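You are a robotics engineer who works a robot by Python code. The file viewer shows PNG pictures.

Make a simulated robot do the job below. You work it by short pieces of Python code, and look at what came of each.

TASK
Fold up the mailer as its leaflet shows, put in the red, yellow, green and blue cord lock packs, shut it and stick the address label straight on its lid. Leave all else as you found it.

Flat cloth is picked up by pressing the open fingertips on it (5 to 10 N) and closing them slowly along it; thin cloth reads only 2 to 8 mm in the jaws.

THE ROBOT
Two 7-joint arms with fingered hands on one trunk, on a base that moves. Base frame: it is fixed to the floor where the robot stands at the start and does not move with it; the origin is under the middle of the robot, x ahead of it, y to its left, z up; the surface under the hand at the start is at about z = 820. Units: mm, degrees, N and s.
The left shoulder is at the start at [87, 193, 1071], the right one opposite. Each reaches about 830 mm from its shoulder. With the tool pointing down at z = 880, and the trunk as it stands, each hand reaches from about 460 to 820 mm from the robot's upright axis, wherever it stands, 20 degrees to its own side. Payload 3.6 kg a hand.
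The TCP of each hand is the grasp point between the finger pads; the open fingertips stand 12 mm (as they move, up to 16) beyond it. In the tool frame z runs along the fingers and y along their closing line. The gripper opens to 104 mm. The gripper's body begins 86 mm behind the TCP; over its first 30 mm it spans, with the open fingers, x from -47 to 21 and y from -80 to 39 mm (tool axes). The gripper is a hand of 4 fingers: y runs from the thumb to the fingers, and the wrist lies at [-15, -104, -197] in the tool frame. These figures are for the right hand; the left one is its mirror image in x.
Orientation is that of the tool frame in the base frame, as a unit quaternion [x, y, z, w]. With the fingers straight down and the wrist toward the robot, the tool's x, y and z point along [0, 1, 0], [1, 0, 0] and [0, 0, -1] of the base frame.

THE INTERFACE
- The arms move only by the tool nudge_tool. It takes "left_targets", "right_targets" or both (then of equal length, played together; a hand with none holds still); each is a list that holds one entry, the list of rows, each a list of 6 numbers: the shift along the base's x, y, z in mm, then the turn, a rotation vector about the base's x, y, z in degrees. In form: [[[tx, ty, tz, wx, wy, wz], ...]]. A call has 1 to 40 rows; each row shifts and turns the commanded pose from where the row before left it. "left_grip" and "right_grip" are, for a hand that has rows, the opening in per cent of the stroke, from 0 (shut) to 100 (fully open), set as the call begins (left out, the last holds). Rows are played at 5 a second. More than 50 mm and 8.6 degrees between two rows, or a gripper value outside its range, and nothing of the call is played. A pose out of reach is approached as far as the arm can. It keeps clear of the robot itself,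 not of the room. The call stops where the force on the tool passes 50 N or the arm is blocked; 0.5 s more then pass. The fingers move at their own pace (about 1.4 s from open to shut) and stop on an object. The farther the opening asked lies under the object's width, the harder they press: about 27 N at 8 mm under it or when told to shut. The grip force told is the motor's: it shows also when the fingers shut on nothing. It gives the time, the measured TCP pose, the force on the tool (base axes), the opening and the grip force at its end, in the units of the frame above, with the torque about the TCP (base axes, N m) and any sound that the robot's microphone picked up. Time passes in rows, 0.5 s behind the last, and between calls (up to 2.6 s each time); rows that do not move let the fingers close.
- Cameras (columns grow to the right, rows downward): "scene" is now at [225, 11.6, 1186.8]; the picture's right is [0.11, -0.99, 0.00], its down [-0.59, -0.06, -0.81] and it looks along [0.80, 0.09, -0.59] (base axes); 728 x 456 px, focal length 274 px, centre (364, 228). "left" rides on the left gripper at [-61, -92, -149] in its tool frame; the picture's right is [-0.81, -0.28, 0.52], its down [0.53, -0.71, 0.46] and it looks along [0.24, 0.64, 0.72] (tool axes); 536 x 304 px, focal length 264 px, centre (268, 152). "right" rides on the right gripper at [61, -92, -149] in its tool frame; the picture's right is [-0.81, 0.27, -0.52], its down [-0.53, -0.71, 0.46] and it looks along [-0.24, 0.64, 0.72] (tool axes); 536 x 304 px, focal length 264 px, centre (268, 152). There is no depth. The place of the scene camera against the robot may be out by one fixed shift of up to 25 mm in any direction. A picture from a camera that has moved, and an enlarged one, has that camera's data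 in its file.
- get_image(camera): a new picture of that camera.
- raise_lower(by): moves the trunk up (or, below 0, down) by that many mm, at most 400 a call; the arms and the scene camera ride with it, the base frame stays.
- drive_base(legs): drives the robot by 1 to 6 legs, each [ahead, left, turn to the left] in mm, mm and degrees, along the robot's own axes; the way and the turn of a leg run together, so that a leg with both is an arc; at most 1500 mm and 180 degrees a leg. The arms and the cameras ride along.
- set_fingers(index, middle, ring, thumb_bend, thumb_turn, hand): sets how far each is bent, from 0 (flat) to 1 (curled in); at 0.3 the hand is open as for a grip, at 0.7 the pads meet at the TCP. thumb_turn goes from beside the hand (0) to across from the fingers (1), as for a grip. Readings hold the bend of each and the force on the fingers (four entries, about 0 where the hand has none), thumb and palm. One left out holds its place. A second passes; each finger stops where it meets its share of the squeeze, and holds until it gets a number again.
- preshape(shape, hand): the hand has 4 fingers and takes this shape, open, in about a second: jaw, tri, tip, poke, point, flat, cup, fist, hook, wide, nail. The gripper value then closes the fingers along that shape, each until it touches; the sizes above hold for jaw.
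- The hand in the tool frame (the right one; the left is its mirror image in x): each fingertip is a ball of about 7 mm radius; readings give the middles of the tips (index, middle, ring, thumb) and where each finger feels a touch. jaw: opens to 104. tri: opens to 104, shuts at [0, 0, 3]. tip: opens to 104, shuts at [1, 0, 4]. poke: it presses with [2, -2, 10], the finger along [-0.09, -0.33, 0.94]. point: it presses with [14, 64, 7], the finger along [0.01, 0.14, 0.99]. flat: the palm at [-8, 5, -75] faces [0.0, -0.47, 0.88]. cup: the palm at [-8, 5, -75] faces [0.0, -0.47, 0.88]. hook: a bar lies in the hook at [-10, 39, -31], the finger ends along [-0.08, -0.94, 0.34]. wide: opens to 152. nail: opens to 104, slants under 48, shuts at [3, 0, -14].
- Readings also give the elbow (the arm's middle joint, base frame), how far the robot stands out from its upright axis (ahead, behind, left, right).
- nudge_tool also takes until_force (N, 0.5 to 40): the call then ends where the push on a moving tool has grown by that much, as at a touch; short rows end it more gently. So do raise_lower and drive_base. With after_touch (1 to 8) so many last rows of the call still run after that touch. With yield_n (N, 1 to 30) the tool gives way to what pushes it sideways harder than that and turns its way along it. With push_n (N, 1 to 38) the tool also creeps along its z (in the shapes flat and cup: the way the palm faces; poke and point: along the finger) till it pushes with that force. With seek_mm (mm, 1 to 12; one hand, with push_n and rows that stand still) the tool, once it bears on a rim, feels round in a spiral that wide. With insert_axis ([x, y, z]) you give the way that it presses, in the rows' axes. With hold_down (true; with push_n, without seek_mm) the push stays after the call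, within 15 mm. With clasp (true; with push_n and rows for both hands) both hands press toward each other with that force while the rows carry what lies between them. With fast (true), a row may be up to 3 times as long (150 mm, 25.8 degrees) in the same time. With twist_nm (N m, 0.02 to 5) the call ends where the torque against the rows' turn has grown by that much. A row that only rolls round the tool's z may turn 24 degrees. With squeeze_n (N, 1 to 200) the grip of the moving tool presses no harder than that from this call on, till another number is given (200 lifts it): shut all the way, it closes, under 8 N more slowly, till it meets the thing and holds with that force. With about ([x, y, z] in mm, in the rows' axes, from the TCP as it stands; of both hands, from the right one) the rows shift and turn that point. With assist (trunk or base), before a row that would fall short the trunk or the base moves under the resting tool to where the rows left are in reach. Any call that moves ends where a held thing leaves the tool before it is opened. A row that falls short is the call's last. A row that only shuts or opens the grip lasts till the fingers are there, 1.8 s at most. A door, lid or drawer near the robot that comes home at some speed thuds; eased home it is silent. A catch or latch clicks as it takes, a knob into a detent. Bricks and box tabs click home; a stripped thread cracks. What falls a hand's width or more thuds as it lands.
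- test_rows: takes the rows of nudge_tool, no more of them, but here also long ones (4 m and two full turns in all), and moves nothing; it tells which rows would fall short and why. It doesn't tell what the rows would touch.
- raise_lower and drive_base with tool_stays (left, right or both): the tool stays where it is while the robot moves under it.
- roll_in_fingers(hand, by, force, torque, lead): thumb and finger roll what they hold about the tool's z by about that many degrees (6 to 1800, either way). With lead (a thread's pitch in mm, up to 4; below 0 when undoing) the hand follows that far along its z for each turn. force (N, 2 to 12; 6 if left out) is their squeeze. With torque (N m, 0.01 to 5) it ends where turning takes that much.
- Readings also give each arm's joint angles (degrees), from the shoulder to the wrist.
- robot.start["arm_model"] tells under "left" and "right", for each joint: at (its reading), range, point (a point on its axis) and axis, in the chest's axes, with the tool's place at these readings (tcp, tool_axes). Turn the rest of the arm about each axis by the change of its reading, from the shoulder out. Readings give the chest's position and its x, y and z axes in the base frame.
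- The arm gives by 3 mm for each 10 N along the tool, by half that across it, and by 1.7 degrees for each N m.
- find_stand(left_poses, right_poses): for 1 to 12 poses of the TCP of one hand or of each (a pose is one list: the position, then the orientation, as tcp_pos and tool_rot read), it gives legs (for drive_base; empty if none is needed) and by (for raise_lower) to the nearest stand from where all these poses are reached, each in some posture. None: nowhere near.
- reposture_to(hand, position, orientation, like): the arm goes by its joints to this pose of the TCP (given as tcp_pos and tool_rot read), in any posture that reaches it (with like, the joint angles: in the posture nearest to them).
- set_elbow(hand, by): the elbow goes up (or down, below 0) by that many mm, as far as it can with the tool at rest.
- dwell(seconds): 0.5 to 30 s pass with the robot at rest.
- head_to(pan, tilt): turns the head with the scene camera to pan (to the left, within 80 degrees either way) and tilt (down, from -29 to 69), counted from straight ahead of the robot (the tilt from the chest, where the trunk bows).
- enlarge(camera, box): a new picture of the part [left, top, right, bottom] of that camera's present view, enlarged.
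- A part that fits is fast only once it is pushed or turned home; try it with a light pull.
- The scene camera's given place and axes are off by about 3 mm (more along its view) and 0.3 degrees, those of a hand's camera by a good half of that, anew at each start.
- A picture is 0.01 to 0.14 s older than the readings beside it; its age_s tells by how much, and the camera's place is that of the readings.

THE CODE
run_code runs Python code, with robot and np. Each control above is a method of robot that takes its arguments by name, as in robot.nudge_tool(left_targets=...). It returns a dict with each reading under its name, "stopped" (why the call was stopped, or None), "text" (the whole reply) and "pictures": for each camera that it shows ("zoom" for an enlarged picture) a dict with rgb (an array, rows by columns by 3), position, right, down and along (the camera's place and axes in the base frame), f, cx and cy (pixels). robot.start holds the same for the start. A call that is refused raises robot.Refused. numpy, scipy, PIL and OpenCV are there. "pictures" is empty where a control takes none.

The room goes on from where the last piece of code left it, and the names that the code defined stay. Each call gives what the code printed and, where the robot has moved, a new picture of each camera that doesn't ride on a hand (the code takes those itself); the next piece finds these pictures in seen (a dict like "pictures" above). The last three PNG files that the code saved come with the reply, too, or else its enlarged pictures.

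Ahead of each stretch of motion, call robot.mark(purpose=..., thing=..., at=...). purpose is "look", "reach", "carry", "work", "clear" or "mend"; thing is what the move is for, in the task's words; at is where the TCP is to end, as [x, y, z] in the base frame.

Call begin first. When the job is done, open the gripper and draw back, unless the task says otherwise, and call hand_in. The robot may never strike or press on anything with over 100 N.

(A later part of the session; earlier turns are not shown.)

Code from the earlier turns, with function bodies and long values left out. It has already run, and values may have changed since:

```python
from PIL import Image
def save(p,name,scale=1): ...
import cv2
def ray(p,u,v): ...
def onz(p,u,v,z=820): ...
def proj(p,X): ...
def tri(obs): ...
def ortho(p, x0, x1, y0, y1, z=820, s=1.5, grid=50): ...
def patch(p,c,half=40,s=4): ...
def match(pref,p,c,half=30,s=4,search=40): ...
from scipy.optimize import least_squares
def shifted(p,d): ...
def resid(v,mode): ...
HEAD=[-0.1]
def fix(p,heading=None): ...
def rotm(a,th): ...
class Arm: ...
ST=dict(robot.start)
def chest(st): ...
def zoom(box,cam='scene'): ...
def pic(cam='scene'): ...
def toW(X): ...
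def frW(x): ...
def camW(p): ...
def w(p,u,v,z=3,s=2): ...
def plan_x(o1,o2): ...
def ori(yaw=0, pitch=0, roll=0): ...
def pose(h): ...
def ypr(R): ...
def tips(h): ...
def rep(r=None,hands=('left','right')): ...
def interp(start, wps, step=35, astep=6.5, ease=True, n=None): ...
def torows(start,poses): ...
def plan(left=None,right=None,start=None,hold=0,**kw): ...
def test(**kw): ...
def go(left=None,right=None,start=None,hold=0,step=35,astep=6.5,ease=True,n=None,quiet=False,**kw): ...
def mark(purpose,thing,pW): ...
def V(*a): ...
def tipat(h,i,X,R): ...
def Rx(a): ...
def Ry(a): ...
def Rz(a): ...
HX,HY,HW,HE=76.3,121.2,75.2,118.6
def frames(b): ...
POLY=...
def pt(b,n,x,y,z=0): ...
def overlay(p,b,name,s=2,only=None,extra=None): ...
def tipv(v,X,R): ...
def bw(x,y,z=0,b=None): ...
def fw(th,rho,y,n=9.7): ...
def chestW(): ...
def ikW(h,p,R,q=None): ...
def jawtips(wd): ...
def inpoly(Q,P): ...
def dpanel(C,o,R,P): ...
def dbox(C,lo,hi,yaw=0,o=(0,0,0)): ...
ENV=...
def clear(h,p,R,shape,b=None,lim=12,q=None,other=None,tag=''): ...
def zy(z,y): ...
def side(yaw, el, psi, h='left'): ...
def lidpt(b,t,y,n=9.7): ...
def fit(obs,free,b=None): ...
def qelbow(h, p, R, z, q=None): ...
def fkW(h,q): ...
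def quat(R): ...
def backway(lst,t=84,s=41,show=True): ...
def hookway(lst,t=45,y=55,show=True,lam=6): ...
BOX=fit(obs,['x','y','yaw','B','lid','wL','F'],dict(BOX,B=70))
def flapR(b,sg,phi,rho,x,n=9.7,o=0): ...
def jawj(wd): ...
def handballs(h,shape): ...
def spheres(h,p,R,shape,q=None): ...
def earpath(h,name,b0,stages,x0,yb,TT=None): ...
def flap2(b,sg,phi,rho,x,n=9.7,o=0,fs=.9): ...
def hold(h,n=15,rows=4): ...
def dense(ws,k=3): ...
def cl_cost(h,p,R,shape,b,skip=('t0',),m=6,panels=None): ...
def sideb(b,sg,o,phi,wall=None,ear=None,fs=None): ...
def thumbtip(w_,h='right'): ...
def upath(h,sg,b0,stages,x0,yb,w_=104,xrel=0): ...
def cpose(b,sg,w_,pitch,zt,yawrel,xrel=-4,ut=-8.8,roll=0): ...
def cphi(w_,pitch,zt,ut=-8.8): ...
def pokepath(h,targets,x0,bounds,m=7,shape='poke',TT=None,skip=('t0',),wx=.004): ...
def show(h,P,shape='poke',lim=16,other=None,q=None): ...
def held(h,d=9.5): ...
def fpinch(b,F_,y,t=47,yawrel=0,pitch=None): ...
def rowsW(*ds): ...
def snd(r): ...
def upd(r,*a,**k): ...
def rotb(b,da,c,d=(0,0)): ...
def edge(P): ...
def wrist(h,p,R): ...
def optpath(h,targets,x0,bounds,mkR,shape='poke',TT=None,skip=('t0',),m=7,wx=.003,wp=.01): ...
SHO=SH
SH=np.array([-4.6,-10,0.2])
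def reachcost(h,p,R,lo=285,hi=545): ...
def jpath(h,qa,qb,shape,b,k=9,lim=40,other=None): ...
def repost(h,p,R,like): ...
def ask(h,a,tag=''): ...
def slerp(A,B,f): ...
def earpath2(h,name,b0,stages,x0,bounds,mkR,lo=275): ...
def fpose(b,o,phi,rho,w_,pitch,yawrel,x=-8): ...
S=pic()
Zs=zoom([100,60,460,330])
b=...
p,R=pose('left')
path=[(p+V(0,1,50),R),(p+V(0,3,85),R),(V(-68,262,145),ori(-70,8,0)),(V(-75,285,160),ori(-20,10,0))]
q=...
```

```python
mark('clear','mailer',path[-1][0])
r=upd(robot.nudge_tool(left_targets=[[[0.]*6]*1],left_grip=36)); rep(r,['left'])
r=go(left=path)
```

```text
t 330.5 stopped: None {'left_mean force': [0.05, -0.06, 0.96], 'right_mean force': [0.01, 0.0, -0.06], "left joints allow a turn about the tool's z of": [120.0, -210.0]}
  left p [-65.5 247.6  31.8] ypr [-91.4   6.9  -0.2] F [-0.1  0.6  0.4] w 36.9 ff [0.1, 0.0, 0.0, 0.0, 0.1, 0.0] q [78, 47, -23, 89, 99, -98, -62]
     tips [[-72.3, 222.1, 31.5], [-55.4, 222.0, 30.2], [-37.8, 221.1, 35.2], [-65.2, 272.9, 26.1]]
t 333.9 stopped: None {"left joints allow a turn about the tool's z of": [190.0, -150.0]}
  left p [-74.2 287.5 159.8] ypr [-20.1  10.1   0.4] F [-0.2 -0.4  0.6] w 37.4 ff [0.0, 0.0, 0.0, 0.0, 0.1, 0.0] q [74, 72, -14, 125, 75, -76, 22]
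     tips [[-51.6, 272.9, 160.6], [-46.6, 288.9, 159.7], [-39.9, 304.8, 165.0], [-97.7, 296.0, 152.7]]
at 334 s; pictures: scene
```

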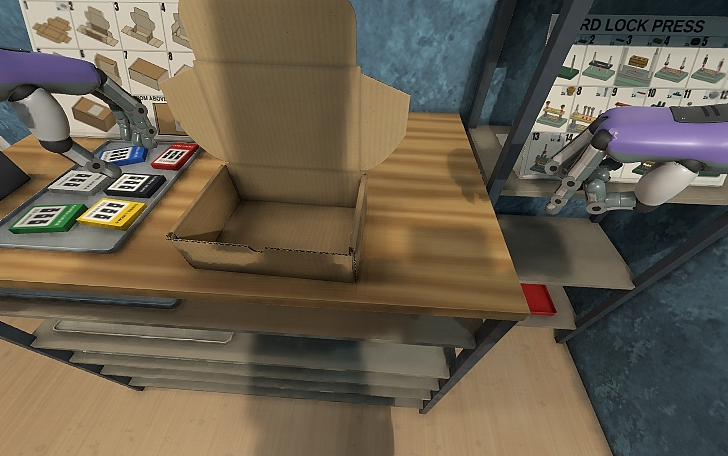

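```python
Zp=zoom([0,130,210,260]); save(Zp,'zp.png',2)
L0=pic('left'); save(L0,'l.png',2)
Zb=zoom([150,140,390,290]); overlay(Zb,BOX,'o.png')
```

```text
at 334 s; pictures: zp.png, l.png, o.png
```

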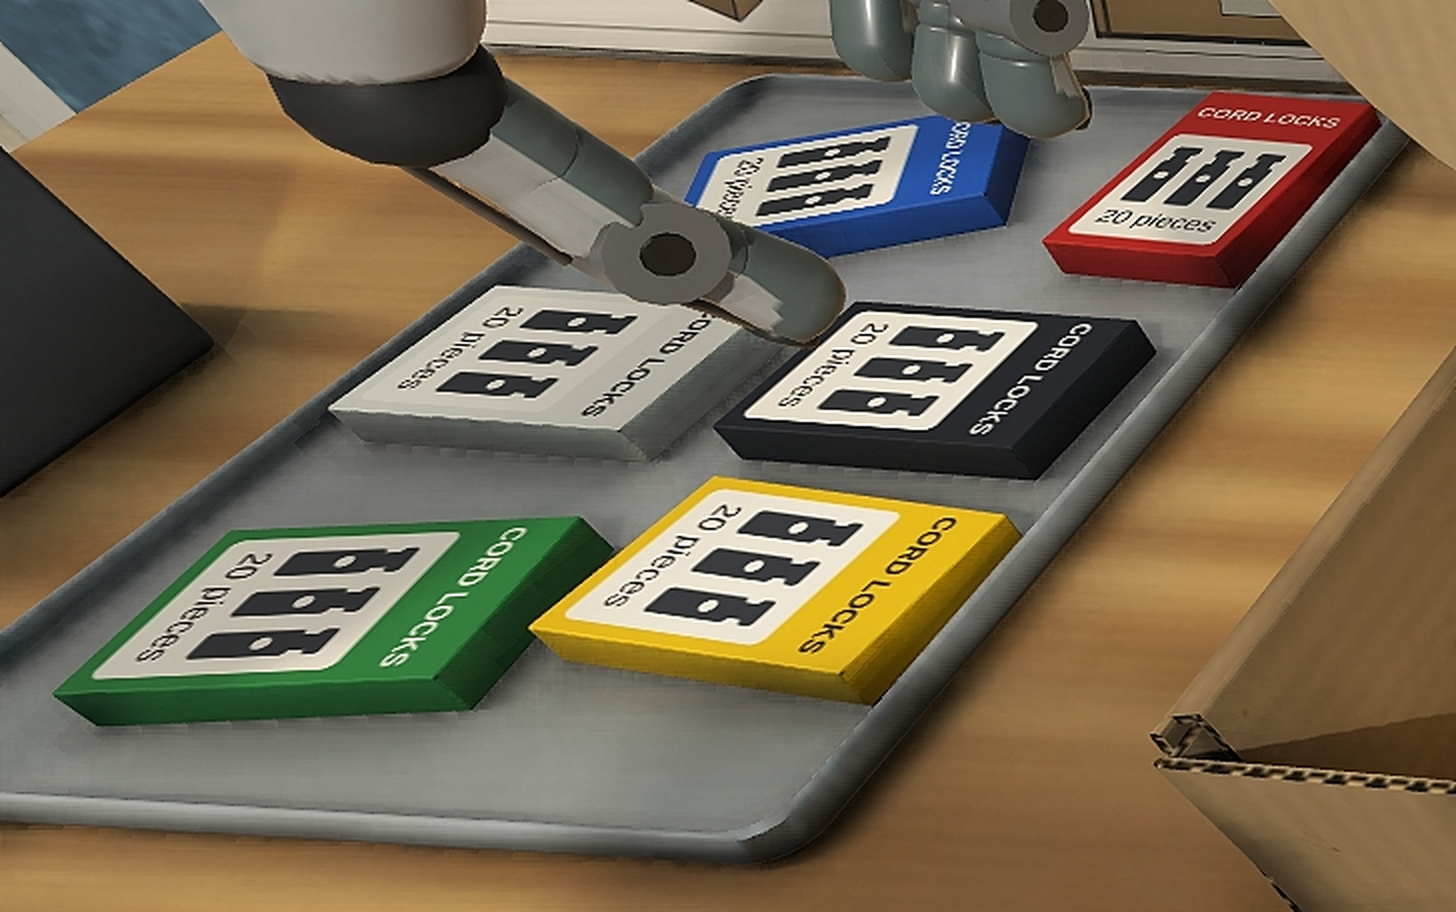

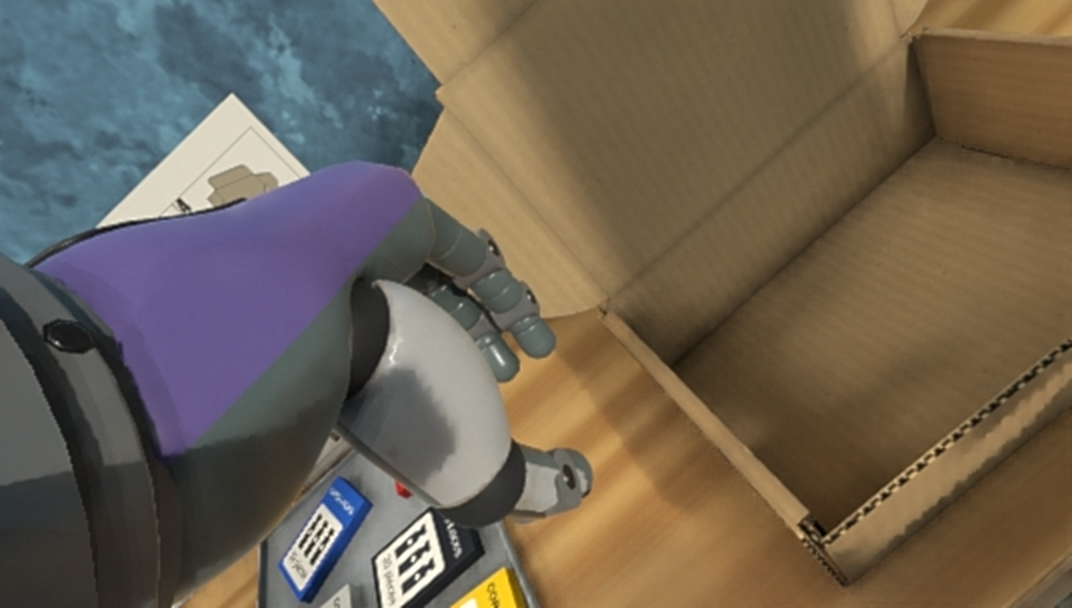

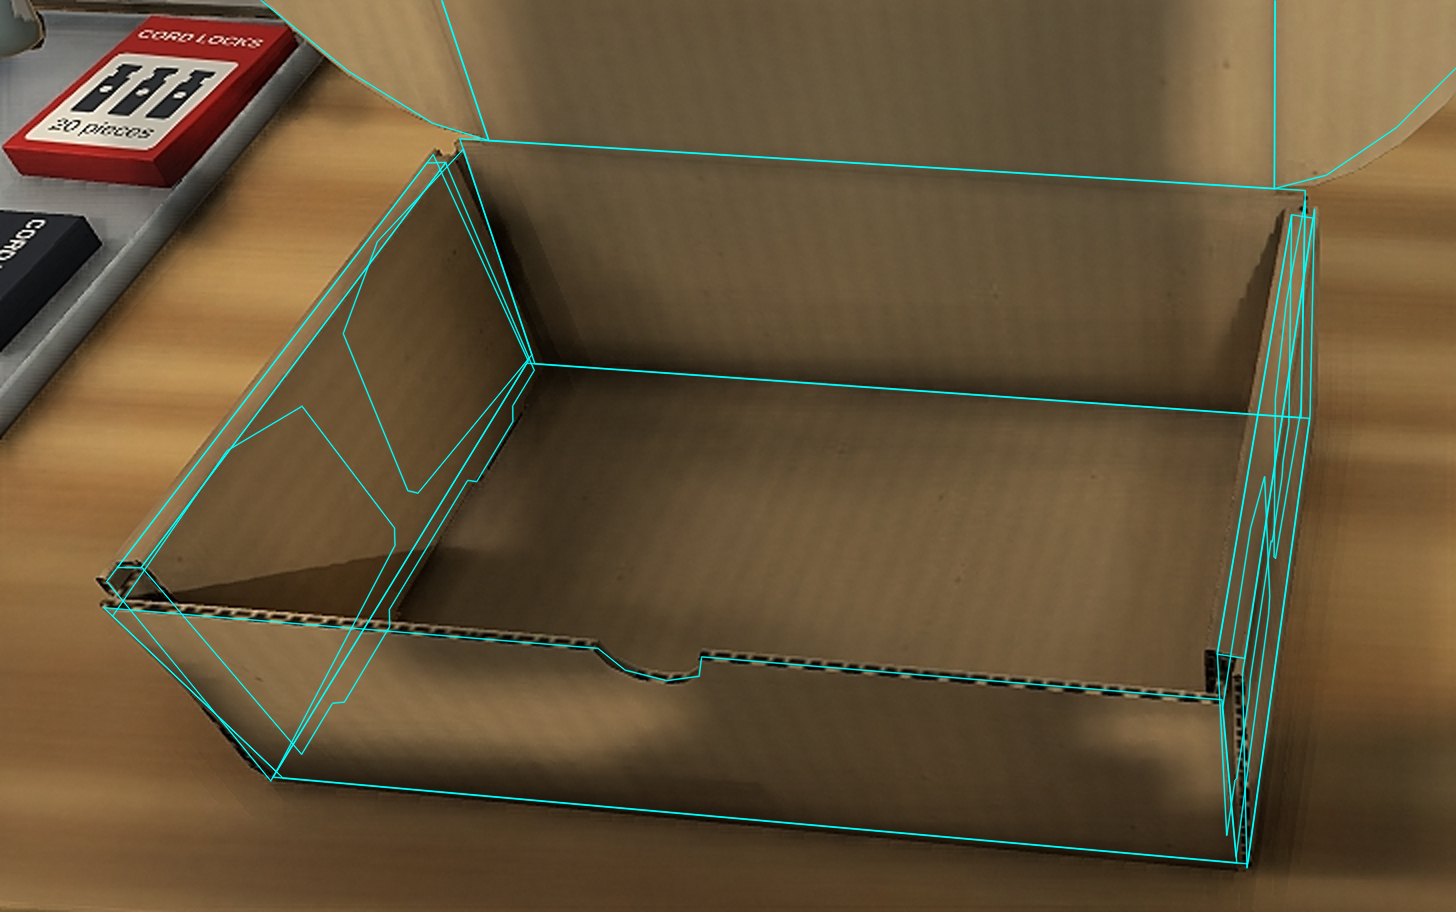

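```python
obs={'green':[(52,693,-1,1,1),(209,517,1,1,1),(582,516,1,-1,1),(437,674,-1,-1,1),(99,725,-1,1,0),(472,709,-1,-1,0),(613,548,1,-1,0)],
'yellow':[(529,629,-1,1,1),(714,476,1,1,1),(1005,513,1,-1,1),(844,677,-1,-1,1),(564,663,-1,1,0),(873,704,-1,-1,0)],
'black':[(715,427,-1,1,1),(856,302,1,1,1),(1134,319,1,-1,1),(1008,443,-1,-1,1),(744,458,-1,1,0),(1033,479,-1,-1,0),(1157,349,1,-1,0)],
'white':[(329,408,-1,1,1),(498,285,1,1,1),(618,429,-1,-1,1),(361,443,-1,1,0),(650,461,-1,-1,0)],
'red':[(1043,241,1,1,1),(1213,93,1,-1,1),(1367,101,-1,-1,1),(1213,255,-1,1,1),(1064,273,1,1,0),(1231,287,-1,1,0)],
'blue':[(704,153,1,1,1),(983,195,-1,-1,1),(1007,223,-1,-1,0)]}
init={'green':(-36,541,10),'yellow':(-26,430,-10),'black':(55,430,0),'white':(55,540,0),'red':(160,410,90),'blue':(145,526,30)}
names=list(obs); c=camW(Zp)
def corner(P,D,sx,sy,t,z0): return V(P[0],P[1],z0+D[2]*t)+Rz(P[2])@V(sx*D[0]/2,sy*D[1]/2,0)
def f(v,z0):
    D=v[:3]; out=[]
    for i,n in enumerate(names):
        P=v[3+3*i:6+3*i]
        for u,vv,sx,sy,t in obs[n]: out.append(proj(c,corner(P,D,sx,sy,t,z0))-[u/2,vv/2])
    return np.concatenate(out)
for z0 in (2,4):
    s=least_squares(f,np.r_[58,88,16,np.concatenate([init[n] for n in names])],args=(z0,),loss='soft_l1')
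    print(z0,np.round(s.x[:3],1),{n:np.round(s.x[3+3*i:6+3*i],1).tolist() for i,n in enumerate(names)},np.round(np.abs(s.fun).max(),1))
    if z0==2: PK={n:s.x[3+3*i:6+3*i].copy() for i,n in enumerate(names)}; PD=s.x[:3].copy()
def packov(p,name,PKs=None,z0=2,s=2):
    im=cv2.resize(np.asarray(p['rgb']).astype(np.uint8),None,fx=s,fy=s,interpolation=cv2.INTER_CUBIC); c=camW(p)
    for n,P in (PKs or PK).items():
        X=np.array([corner(P,PD,sx,sy,1,P[3] if len(P)>3 else z0) for sx,sy in((-1,-1),(1,-1),(1,1),(-1,1))])
        if ((X-c['position'])@c['along']).min()<20: continue
        cv2.polylines(im,[np.round((proj(c,X)*s-.5)*8).astype(np.int32)],True,(255,0,255),1,cv2.LINE_AA,3)
    Image.fromarray(im).save(name)
packov(Zp,'zp.png'); Lz=zoom([110,200,290,304],'left'); packov(Lz,'l.png')
```

```text
2 [55.8 85.5 11.4] {'green': [-29.4, 543.2, 3.4], 'yellow': [-20.0, 439.7, -10.1], 'black': [59.1, 444.6, -6.6], 'white': [67.2, 553.5, -6.7], 'red': [158.8, 411.4, 81.4], 'blue': [157.4, 525.8, 20.4]} 9.8
4 [55.5 85.  11.3] {'green': [-31.3, 540.0, 3.4], 'yellow': [-22.0, 437.2, -10.1], 'black': [56.6, 442.0, -6.6], 'white': [64.7, 550.3, -6.7], 'red': [155.7, 409.1, 81.4], 'blue': [154.4, 522.8, 20.4]} 9.8
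at 334 s; pictures: zp.png, l.png
```

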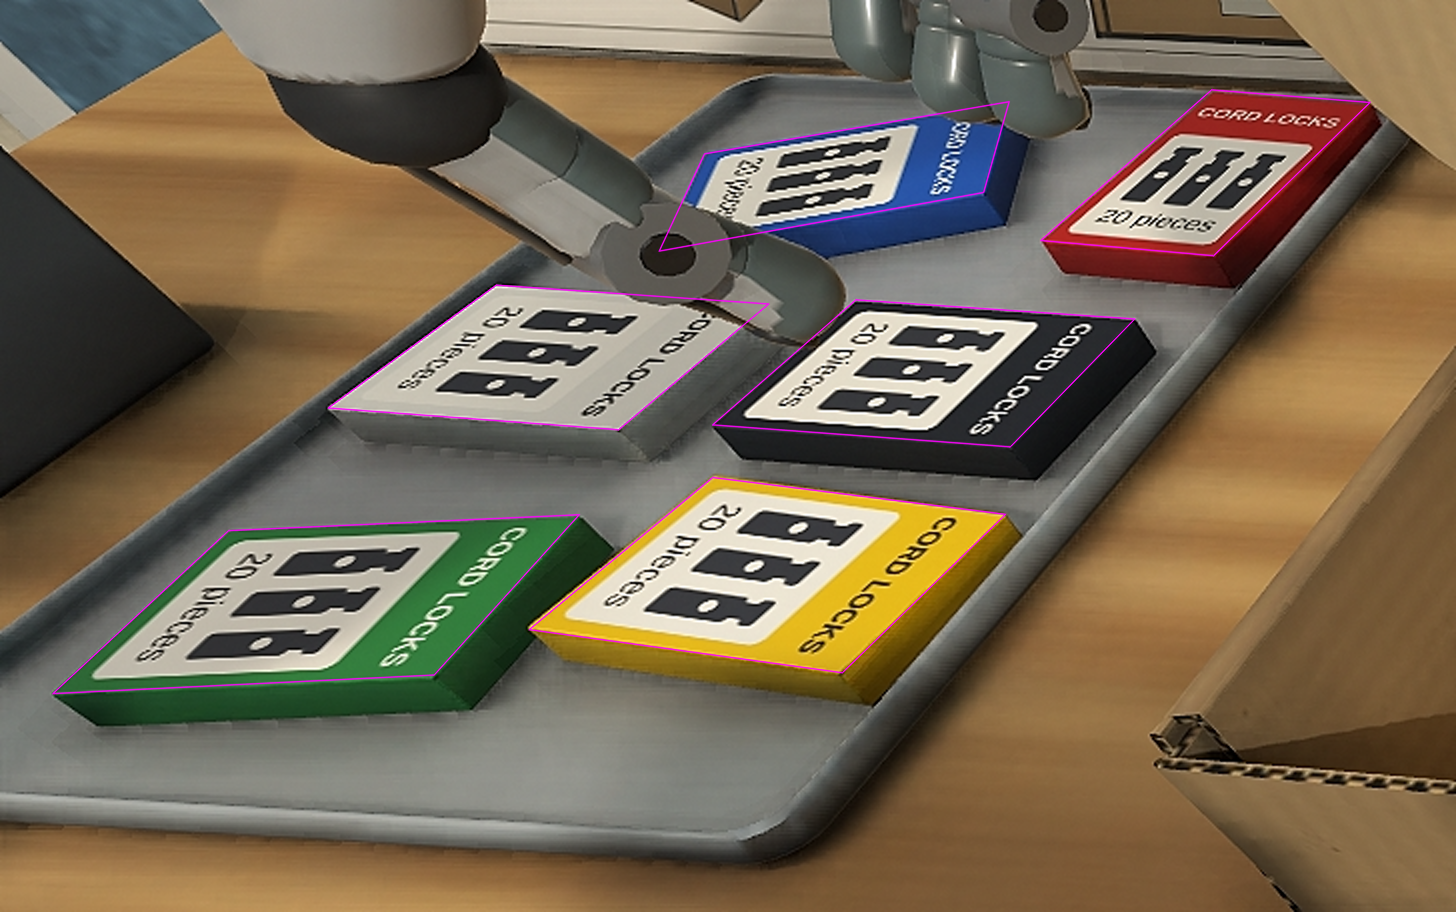

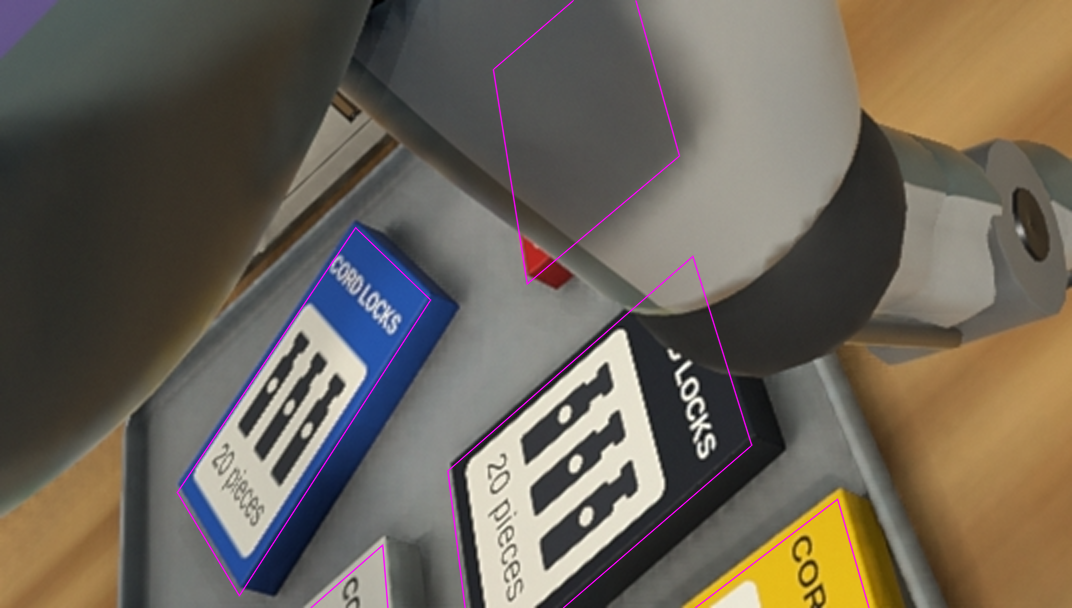

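```python
Zr=zoom([125,130,215,186]); save(Zr,'zr.png',2)
for wd in (56,66,72,86,98,104):
    J=jawj(wd); print(wd,[np.round(f_[3],1).tolist() for f_ in J['f']],np.round(J['t'][3],1), 'pip',np.round(J['f'][1][1],1),'dip',np.round(J['f'][1][2],1),'th',np.round(J['t'][1],1),np.round(J['t'][2],1))
print({k:v for k,v in ST.items() if 'stand' in k or 'chest' in k or 'trunk' in k or 'base' in k})
print(np.round(w(Zp,750,866,0),1),np.round(w(Zp,20,835,0),1),np.round(w(Zp,20,795,10),1),np.round(w(Zp,20,795,13),1),np.round(w(Zp,20,795,7),1))
```

```text
56 [[6.0, 35.0, 3.5], [-11.0, 35.0, 3.5], [-28.0, 35.0, -0.5]] [  0.  -35.    2.5] pip [-11.   45.  -36.5] dip [-11.   41.1 -14.4] th [  1.1 -46.2 -52.3] [  0.4 -42.1 -19.9]
66 [[6.0, 40.0, 3.5], [-11.0, 40.0, 3.5], [-28.0, 40.0, -0.5]] [  0.  -40.    2.5] pip [-11.   47.4 -37.1] dip [-11.   44.9 -14.8] th [  1.1 -48.2 -52.9] [  0.4 -45.9 -20.3]
72 [[6.0, 43.0, 3.5], [-11.0, 43.0, 3.5], [-28.0, 43.0, -0.5]] [  0.  -43.    2.5] pip [-11.   48.7 -37.4] dip [-11.   47.2 -15. ] th [  1.1 -49.3 -53.3] [  0.4 -48.  -20.5]
86 [[6.0, 50.0, 3.5], [-11.0, 50.0, 3.5], [-28.0, 50.0, -0.5]] [  0.  -50.    2.5] pip [-11.   51.5 -38.1] dip [-11.   52.1 -15.4] th [  1.1 -51.7 -54. ] [  0.4 -53.  -21. ]
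98 [[6.0, 56.0, 3.5], [-11.0, 56.0, 3.5], [-28.0, 56.0, -0.5]] [  0.  -56.    2.5] pip [-11.   53.4 -38.4] dip [-11.   56.1 -15.6] th [  1.1 -53.3 -54.5] [  0.4 -57.  -21.2]
104 [[6.0, 59.0, 3.5], [-11.0, 59.0, 3.5], [-28.0, 59.0, -0.5]] [  0.  -59.    2.5] pip [-11.   54.1 -38.5] dip [-11.   57.9 -15.6] th [  1.1 -53.9 -54.6] [  0.4 -58.9 -21.3]
{'trunk travel left (down, up)': [-300.0, 237.0], 'stands out': [555.0, 284.0, 564.0, 570.0], 'chest position': [-70.2, -492.9, 1081.5], 'chest axes': [[0.8151, -0.1372, -0.5629], [0.1659, 0.9861, 0.0], [0.5551, -0.0934, 0.8266]]}
[-101.9  404.9    0. ] [-91.3 577.6   0. ] [-87.7 571.1  10. ] [-90.1 566.   13. ] [-85.2 576.1   7. ]
at 334 s; pictures: zr.png
```

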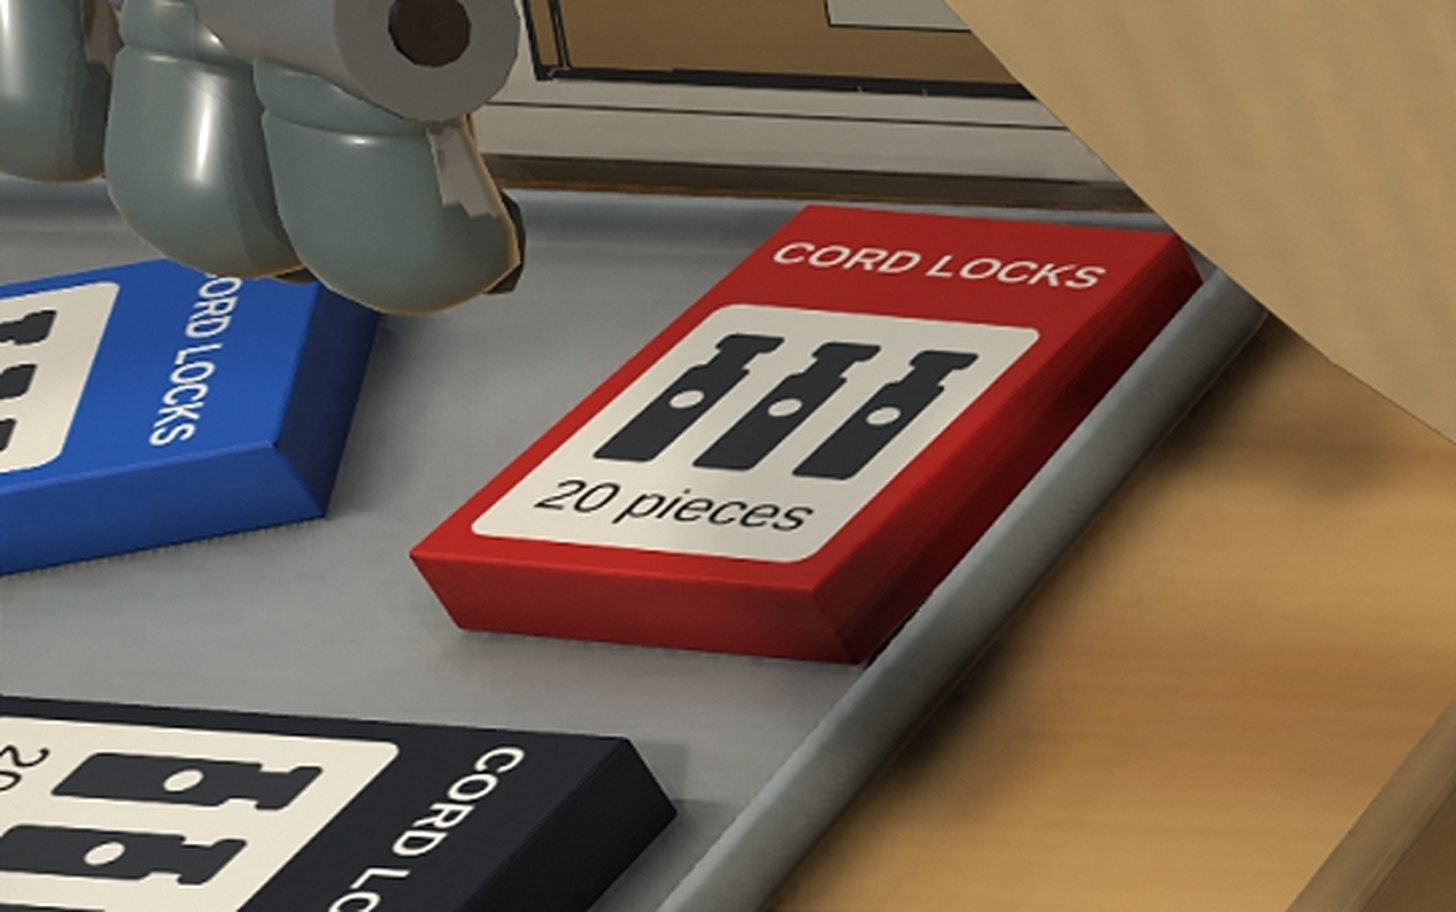

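```python
for z in (6,8,10,12):
    print(z,'far rim top',np.round(w(Zr,540,191,z),1),np.round(w(Zr,1130,212,z),1),'right rim inner top',np.round(w(Zr,865,668,z),1),np.round(w(Zr,1215,272,z),1))
print('far rim inner foot',np.round(w(Zr,600,240,2),1),'right rim outer foot',np.round(w(Zr,770,912,0),1),np.round(w(Zr,1268,317,0),1))
print('leaflet foot',np.round(w(Zr,540,180,0),1),np.round(w(Zr,1130,203,0),1))
print('red',[np.round(corner(PK['red'],PD,sx,sy,0,2),1).tolist() for sx,sy in((1,1),(1,-1),(-1,-1),(-1,1))])
# rim height by two views: far-left corner of the tray
Lz2=zoom([120,215,200,304],'left'); save(Lz2,'l.png',2)
```

```text
6 far rim top [220.8 481.6   6. ] [214.2 394.    6. ] right rim inner top [105.5 383.8   6. ] [198.2 375.6   6. ]
8 far rim top [217.3 478.8   8. ] [210.8 391.7   8. ] right rim inner top [102.7 381.6   8. ] [194.9 373.4   8. ]
10 far rim top [213.9 476.   10. ] [207.4 389.4  10. ] right rim inner top [ 99.9 379.4  10. ] [191.5 371.2  10. ]
12 far rim top [210.5 473.2  12. ] [204.  387.2  12. ] right rim inner top [ 97.2 377.2  12. ] [188.2 369.1  12. ]
far rim inner foot [214.2 472.    2. ] right rim outer foot [ 64.2 380.2   0. ] [196.2 370.    0. ]
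leaflet foot [234.2 491.5   0. ] [226.9 401.8   0. ]
red [[120.7, 445.4, 2.0], [205.2, 432.7, 2.0], [196.9, 377.5, 2.0], [112.3, 390.2, 2.0]]
at 334 s; pictures: l.png
```

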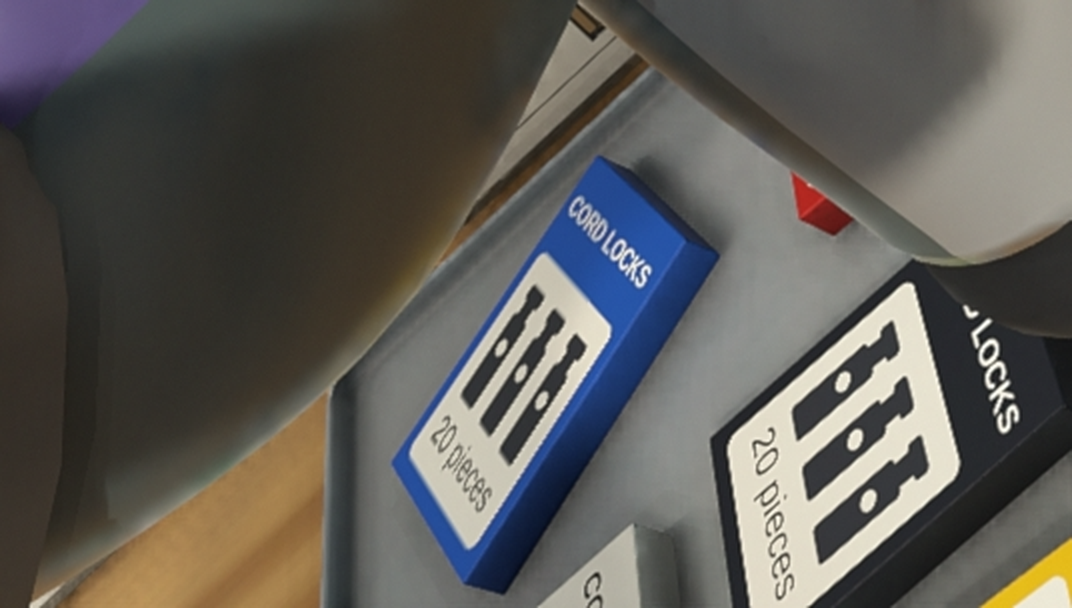

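```python
pL=pose('left')[0]; mark('reach','cord lock packs',pL+V(12,150,0))
r=upd(robot.drive_base(legs=[[11,150,0]])); rep(r)
print(r['text'][:1500])
print(HEAD)
```

```text
t 336.1 stopped: None {}
  left p [-59.5 435.  159.7] ypr [-20.3  10.1   0.4] F [ 0.2 -0.5  0.2] w 37.4 ff [0.0, 0.0, 0.0, 0.0, 0.0, 0.1] q [74, 72, -14, 125, 76, -76, 22]
     tips [[-36.9, 420.2, 160.5], [-31.9, 436.2, 159.6], [-25.1, 452.0, 164.9], [-82.9, 443.5, 152.6]]
  right p [-130.1  -60.1  135.5] ypr [58.3 19.1  0.5] F [ 0.1 -0.8 -0.2] w 0.0 ff [0.0, 0.0, 0.0, 0.0, 0.1, 0.1] q [102, 92, -61, 125, 125, -46, -36]
     tips [[-131.4, -59.3, 132.9], [-132.4, -81.6, 178.9], [-121.3, -94.1, 186.5], [-143.1, -71.1, 174.0]]
time_s: 336.1
left_tcp_pos: [431.9, -150.4, 979.7]
left_tool_rot: [0.86, 0.503, 0.047, 0.074]
left_contact_force: [0.1, -0.5, 0.2]
left_ft_torque: [0.0, 0.01, -0.02]
left_gripper_width: 37.4
left_finger_force: 0.0
left_shape: jaw
left_bend: [0.56, 0.56, 0.55, 0.56, 1.0]
left_finger forces: [0.0, 0.0, 0.0, 0.0, 0.0, 0.1]
left_fingertips: [[-6.0, 26.0, 3.8], [10.7, 25.0, 4.6], [28.0, 26.8, -0.3], [-0.2, -25.8, 2.6]]
left_joint angles: [73.9, 72.3, -13.8, 125.3, 75.5, -76.4, 22.0]
left_elbow: [150.6, 114.1, 1011.2]
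right_tcp_pos: [284.7, -628.3, 955.5]
right_tool_rot: [0.343, 0.924, 0.157, 0.054]
right_contact_force: [0.0, -0.8, -0.2]
right_ft_torque: [-0.04, -0.03, 0.02]
right_gripper_width: 0.0
right_finger_force: 0.0
right_shape: poke
right_bend: [0.71, 0.93, 0.95, 1.0, 1.0]
right_finger forces: [0.0, 0.0, 0.0, 0.0, 0.1, 0.1]
right_fingertips: [[1.5, -0.9, 2.5], [-9.0, -4.2, -47.5], [-24.9, -6.2, -56.3], [5.6, -2.7, -41.6]]
right_joint angles: [102.1, 91.7, -60.9, 124.8, 124.7, -46.2, -36.5]
right_elbow: [-81.7, -853.6, 1075.6]
trunk travel left (down, up): [-300.0, 236.0]
robot x, y, heading: [-105.0, -335.1, -10.1]
stands out: [555.0, 284.0, 564.0, 570.0]
chest position: [-33.5, -348.0, 1081.4]
chest axes: [[0.8144, -0.1409, -0.5629], [0.1704, 0.9854, -0.0002], [0.5547, -0.0957, 0.8265]]
head pan, tilt: [0.0, 48.0]
[-10.1]
at 336 s; pictures: scene
```

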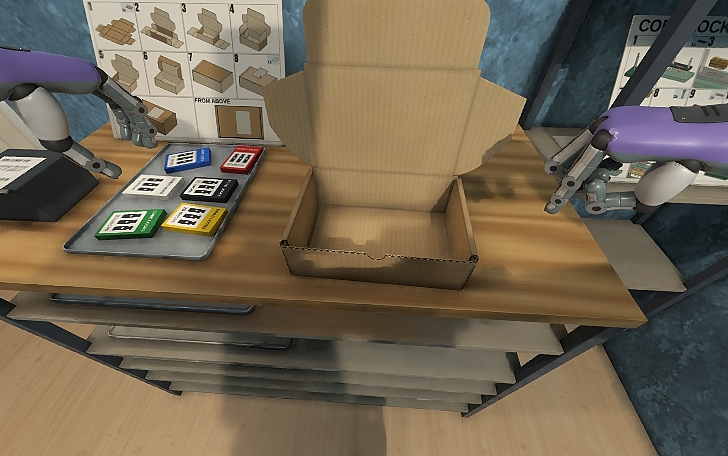

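```python
c0,Rc=chestW(); 
for h in SHO: SHO[h]=ikW(h,*pose(h))[2][1]
print(SHO, toW([-105,-335.1,820]))
Zp2=zoom([80,130,280,255]); packov(Zp2,'zp.png')
Zb=zoom([240,60,540,300]); overlay(Zb,BOX,'o.png')
Zl=zoom([85,0,300,145]); save(Zl,'leaf.png',2)
```

```text
{'left': array([-469. ,  359.3,  250.1]), 'right': array([-474.4,  -25.8,  250.2])} [-560.9  168.5    0. ]
at 336 s; pictures: zp.png, o.png, leaf.png
```

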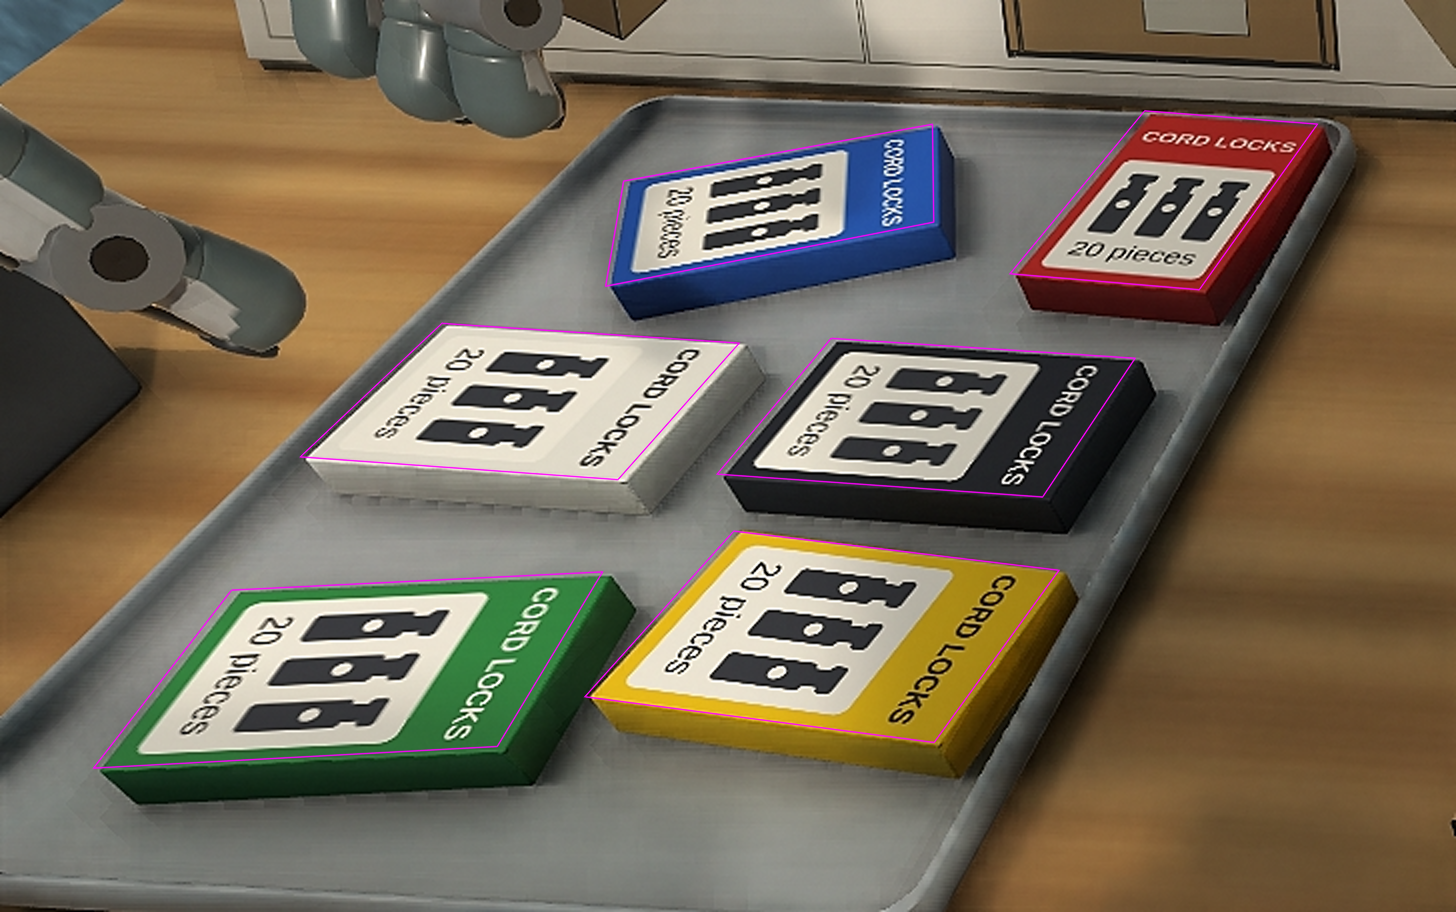

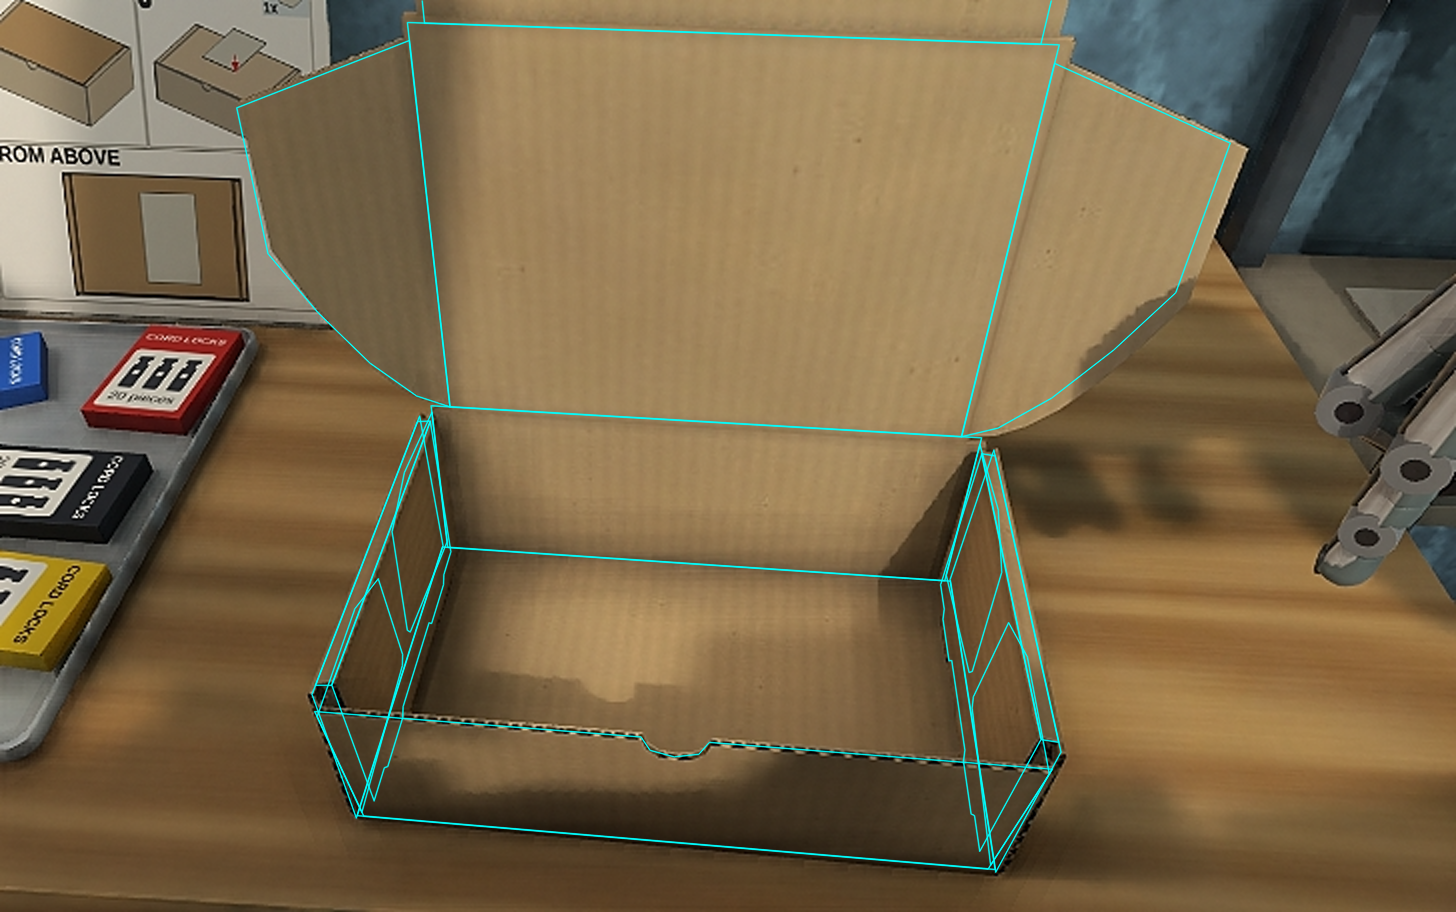

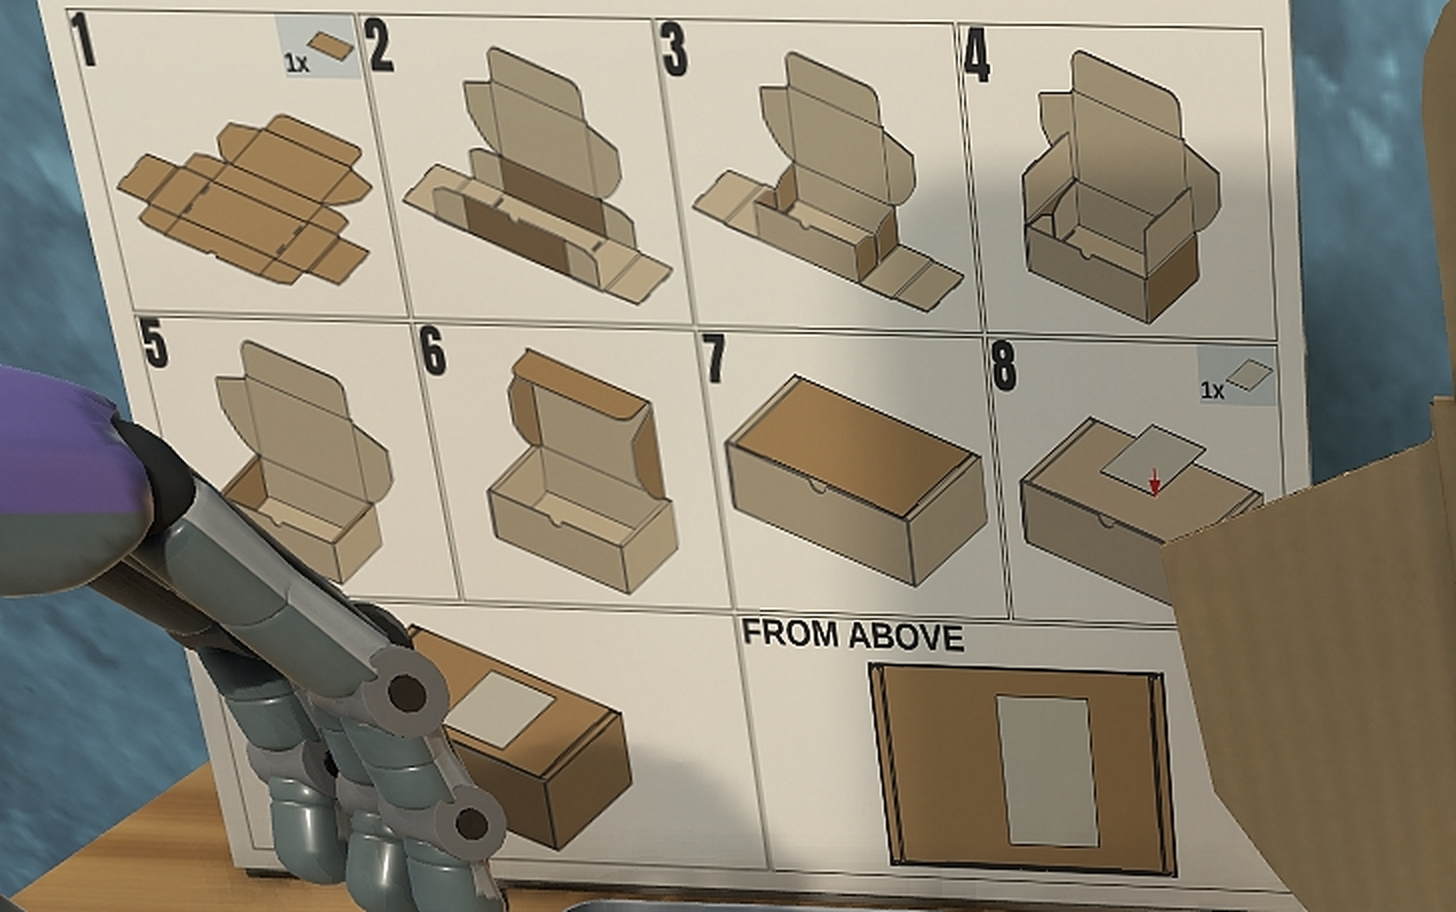

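```python
obs2={'green':[(99,772,-1,1,1),(238,591,1,1,1),(607,575,1,-1,1),(505,749,-1,-1,1),(137,804,-1,1,0),(533,785,-1,-1,0),(636,609,1,-1,0)],
'yellow':[(589,698,-1,1,1),(738,533,1,1,1),(1062,573,1,-1,1),(938,745,-1,-1,1),(617,731,-1,1,0),(960,778,-1,-1,0)],
'black':[(722,476,-1,1,1),(836,340,1,1,1),(1139,361,1,-1,1),(1047,497,-1,-1,1),(746,509,-1,1,0),(1066,533,-1,-1,0),(1157,393,1,-1,0)],
'white':[],
'red':[(1016,276,1,1,1),(1149,113,1,-1,1),(1319,121,-1,-1,1),(1203,290,-1,1,1),(1031,309,1,1,0),(1218,324,-1,1,0)],
'blue':[(609,287,-1,1,1),(628,183,1,1,1),(936,126,1,-1,1),(938,224,-1,-1,1),(634,320,-1,1,0),(955,258,-1,-1,0)]}
obs3={'blue':[(597,157,1,-1,1),(688,238,-1,-1,1),(465,582,-1,1,1),(392,463,1,1,1),(718,257,-1,-1,0),(500,594,-1,1,0)],'black':[(710,440,1,1,1)]}
# red: sx is along its short axis
def f(v,views):
    D=v[:3]; z0=v[-1]; out=[]
    for pp,ob in views:
        c=camW(pp)
        for i,n in enumerate(names):
            P=v[3+3*i:6+3*i]
            for u,vv,sx,sy,t in ob.get(n,[]):
                X=corner(P,D,sx,sy,t,z0); out.append((proj(c,X)-[u/2,vv/2])*np.linalg.norm(X-c['position'])/c['f'])
    return np.concatenate(out)
x0=np.r_[PD,np.concatenate([PK[n] for n in names]),2]
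for views in ([(Zp,obs),(Zp2,obs2)],[(Zp,obs),(Zp2,obs2),(Lz2,obs3)]):
    s=least_squares(f,x0,args=(views,),loss='soft_l1')
    print(round(s.x[-1],1),np.round(s.x[:3],1),{n:np.round(s.x[3+3*i:6+3*i],1).tolist() for i,n in enumerate(names)},np.round(np.percentile(np.abs(s.fun),[50,90,100]),1))
print(PK)
for z in (6,8,10): print(z,np.round(w(Zp2,700,97,z),1),np.round(w(Zp2,1120,112,z),1), np.round(w(Zp,800,76,z),1),np.round(w(Zp,1180,88,z),1))
print(np.round(w(Zp2,1200,108,0),1),np.round(w(Zp2,700,88,0),1))
```

```text
4.9 [55.2 84.8 11.4] {'green': [-32.7, 538.2, 3.3], 'yellow': [-23.2, 436.0, -10.2], 'black': [55.2, 440.6, -6.7], 'white': [63.4, 548.7, -6.7], 'red': [154.1, 407.9, 81.7], 'blue': [152.4, 521.0, 20.3]} [0.3 0.9 7.7]
4.7 [55.2 84.8 11.4] {'green': [-32.5, 538.5, 3.3], 'yellow': [-23.0, 436.2, -10.2], 'black': [55.5, 440.9, -6.7], 'white': [63.7, 549.0, -6.7], 'red': [154.4, 408.1, 81.7], 'blue': [154.2, 522.0, 20.4]} [0.4 1.2 7.8]
{'green': array([-29.4, 543.2,   3.4]), 'yellow': array([-20. , 439.7, -10.1]), 'black': array([ 59.1, 444.6,  -6.6]), 'white': array([ 67.2, 553.5,  -6.7]), 'red': array([158.8, 411.4,  81.4]), 'blue': array([157.4, 525.8,  20.4])}
6 [227.8 582.9   6. ] [217.  446.4   6. ] [228.2 586.    6. ] [219.2 453.4   6. ]
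8 [224.4 580.4   8. ] [213.7 444.7   8. ] [224.7 582.6   8. ] [215.8 450.8   8. ]
10 [221.  577.9  10. ] [210.3 443.   10. ] [221.2 579.2  10. ] [212.3 448.1  10. ]
[229.1 426.5   0. ] [243.5 592.9   0. ]
at 336 s; pictures: none, as the robot has not moved
```

```python
PD=s.x[:3].copy(); Z0=4.5; PK={n:np.r_[s.x[3+3*i:6+3*i],Z0] for i,n in enumerate(names)}
ENV['tray']=((0,0,0),(315,225,9),-4.35,(-102,392,0))
Rr=ori(-8.3,2.5,0); pr=V(155.6,408,Z0+13)
path=[(V(90,416,105),ori(-11,4,0)),(V(150,409,55),Rr)]
test(left=path+[(pr,Rr)])
q=None
for a in path+[(pr,Rr)]: q=clear('left',*a,98,BOX,lim=40,q=q)
```

```text
every row is in reach
left fingertips at the last pose, as now bent (base frame): [[663.0, -223.0, 834.0], [667.0, -207.0, 834.0], [674.0, -191.0, 838.0], [615.0, -202.0, 833.0]]
 l p [90, 416, 105] q [94, 44, -35, 92, 53, -83, 18]  
 l p [150, 409, 55] q [97, 35, -39, 74, 47, -75, 13]  f2/leaflet:15 t2/leaflet:16 f1/leaflet:17 t1/leaflet:18 t0/leaflet:19 f0/leaflet:19 t3/tray:34 t1/tray:38 t0/tray:38
 l p [156, 408, 18] q [94, 34, -40, 71, 46, -70, 12]  t3/tray:-4 t1/tray:0 t0/tray:0 t2/tray:4 t3/table:5 t1/table:9 t0/table:9 f2/leaflet:9 t2/leaflet:10 f1/leaflet:12 t1/leaflet:12 t2/table:13 t0/leaflet:13 f0/leaflet:13 th/tray:17 f0/tray:18 f1/tray:19 f2/tray:22 th/table:26 f0/table:27 f1/table:28 f2/table:31 palm/leaflet:38
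at 336 s; pictures: scene
```

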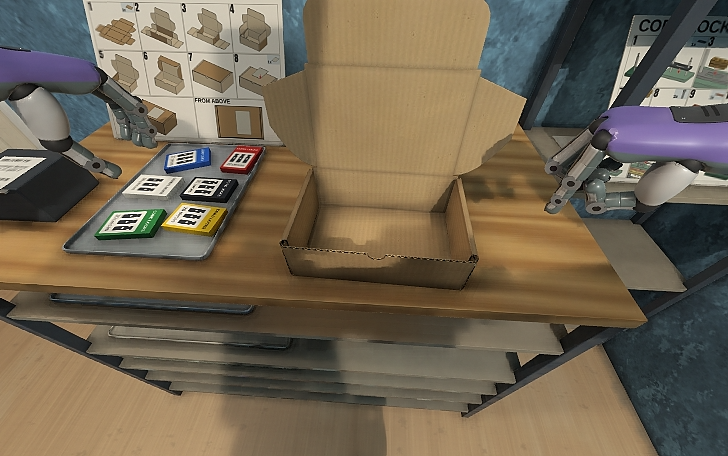

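```python
mark('reach','red cord lock pack',pr)
r=go(left=[(V(85,417,100),ori(-11,4,0)),(V(147,409.3,45),Rr)],left_grip=94)
L1=pic('left'); packov(L1,'l.png')
Z1=zoom([170,110,290,185]); packov(Z1,'zp.png')
```

```text
t 338.4 stopped: None {"left joints allow a turn about the tool's z of": [50.0, -100.0]}
  left p [147.  409.6  45.6] ypr [-8.5  2.5 -0.1] F [ 0.   0.6 -0.5] w 95.7 ff [0.0, 0.1, 0.0, 0.0, 0.0, 0.1] q [95, 35, -38, 74, 47, -74, 13]
     tips [[201.6, 395.6, 44.6], [204.0, 412.6, 44.1], [206.4, 429.2, 48.0], [90.6, 417.7, 40.9]]
at 338 s; pictures: scene, l.png, zp.png
```

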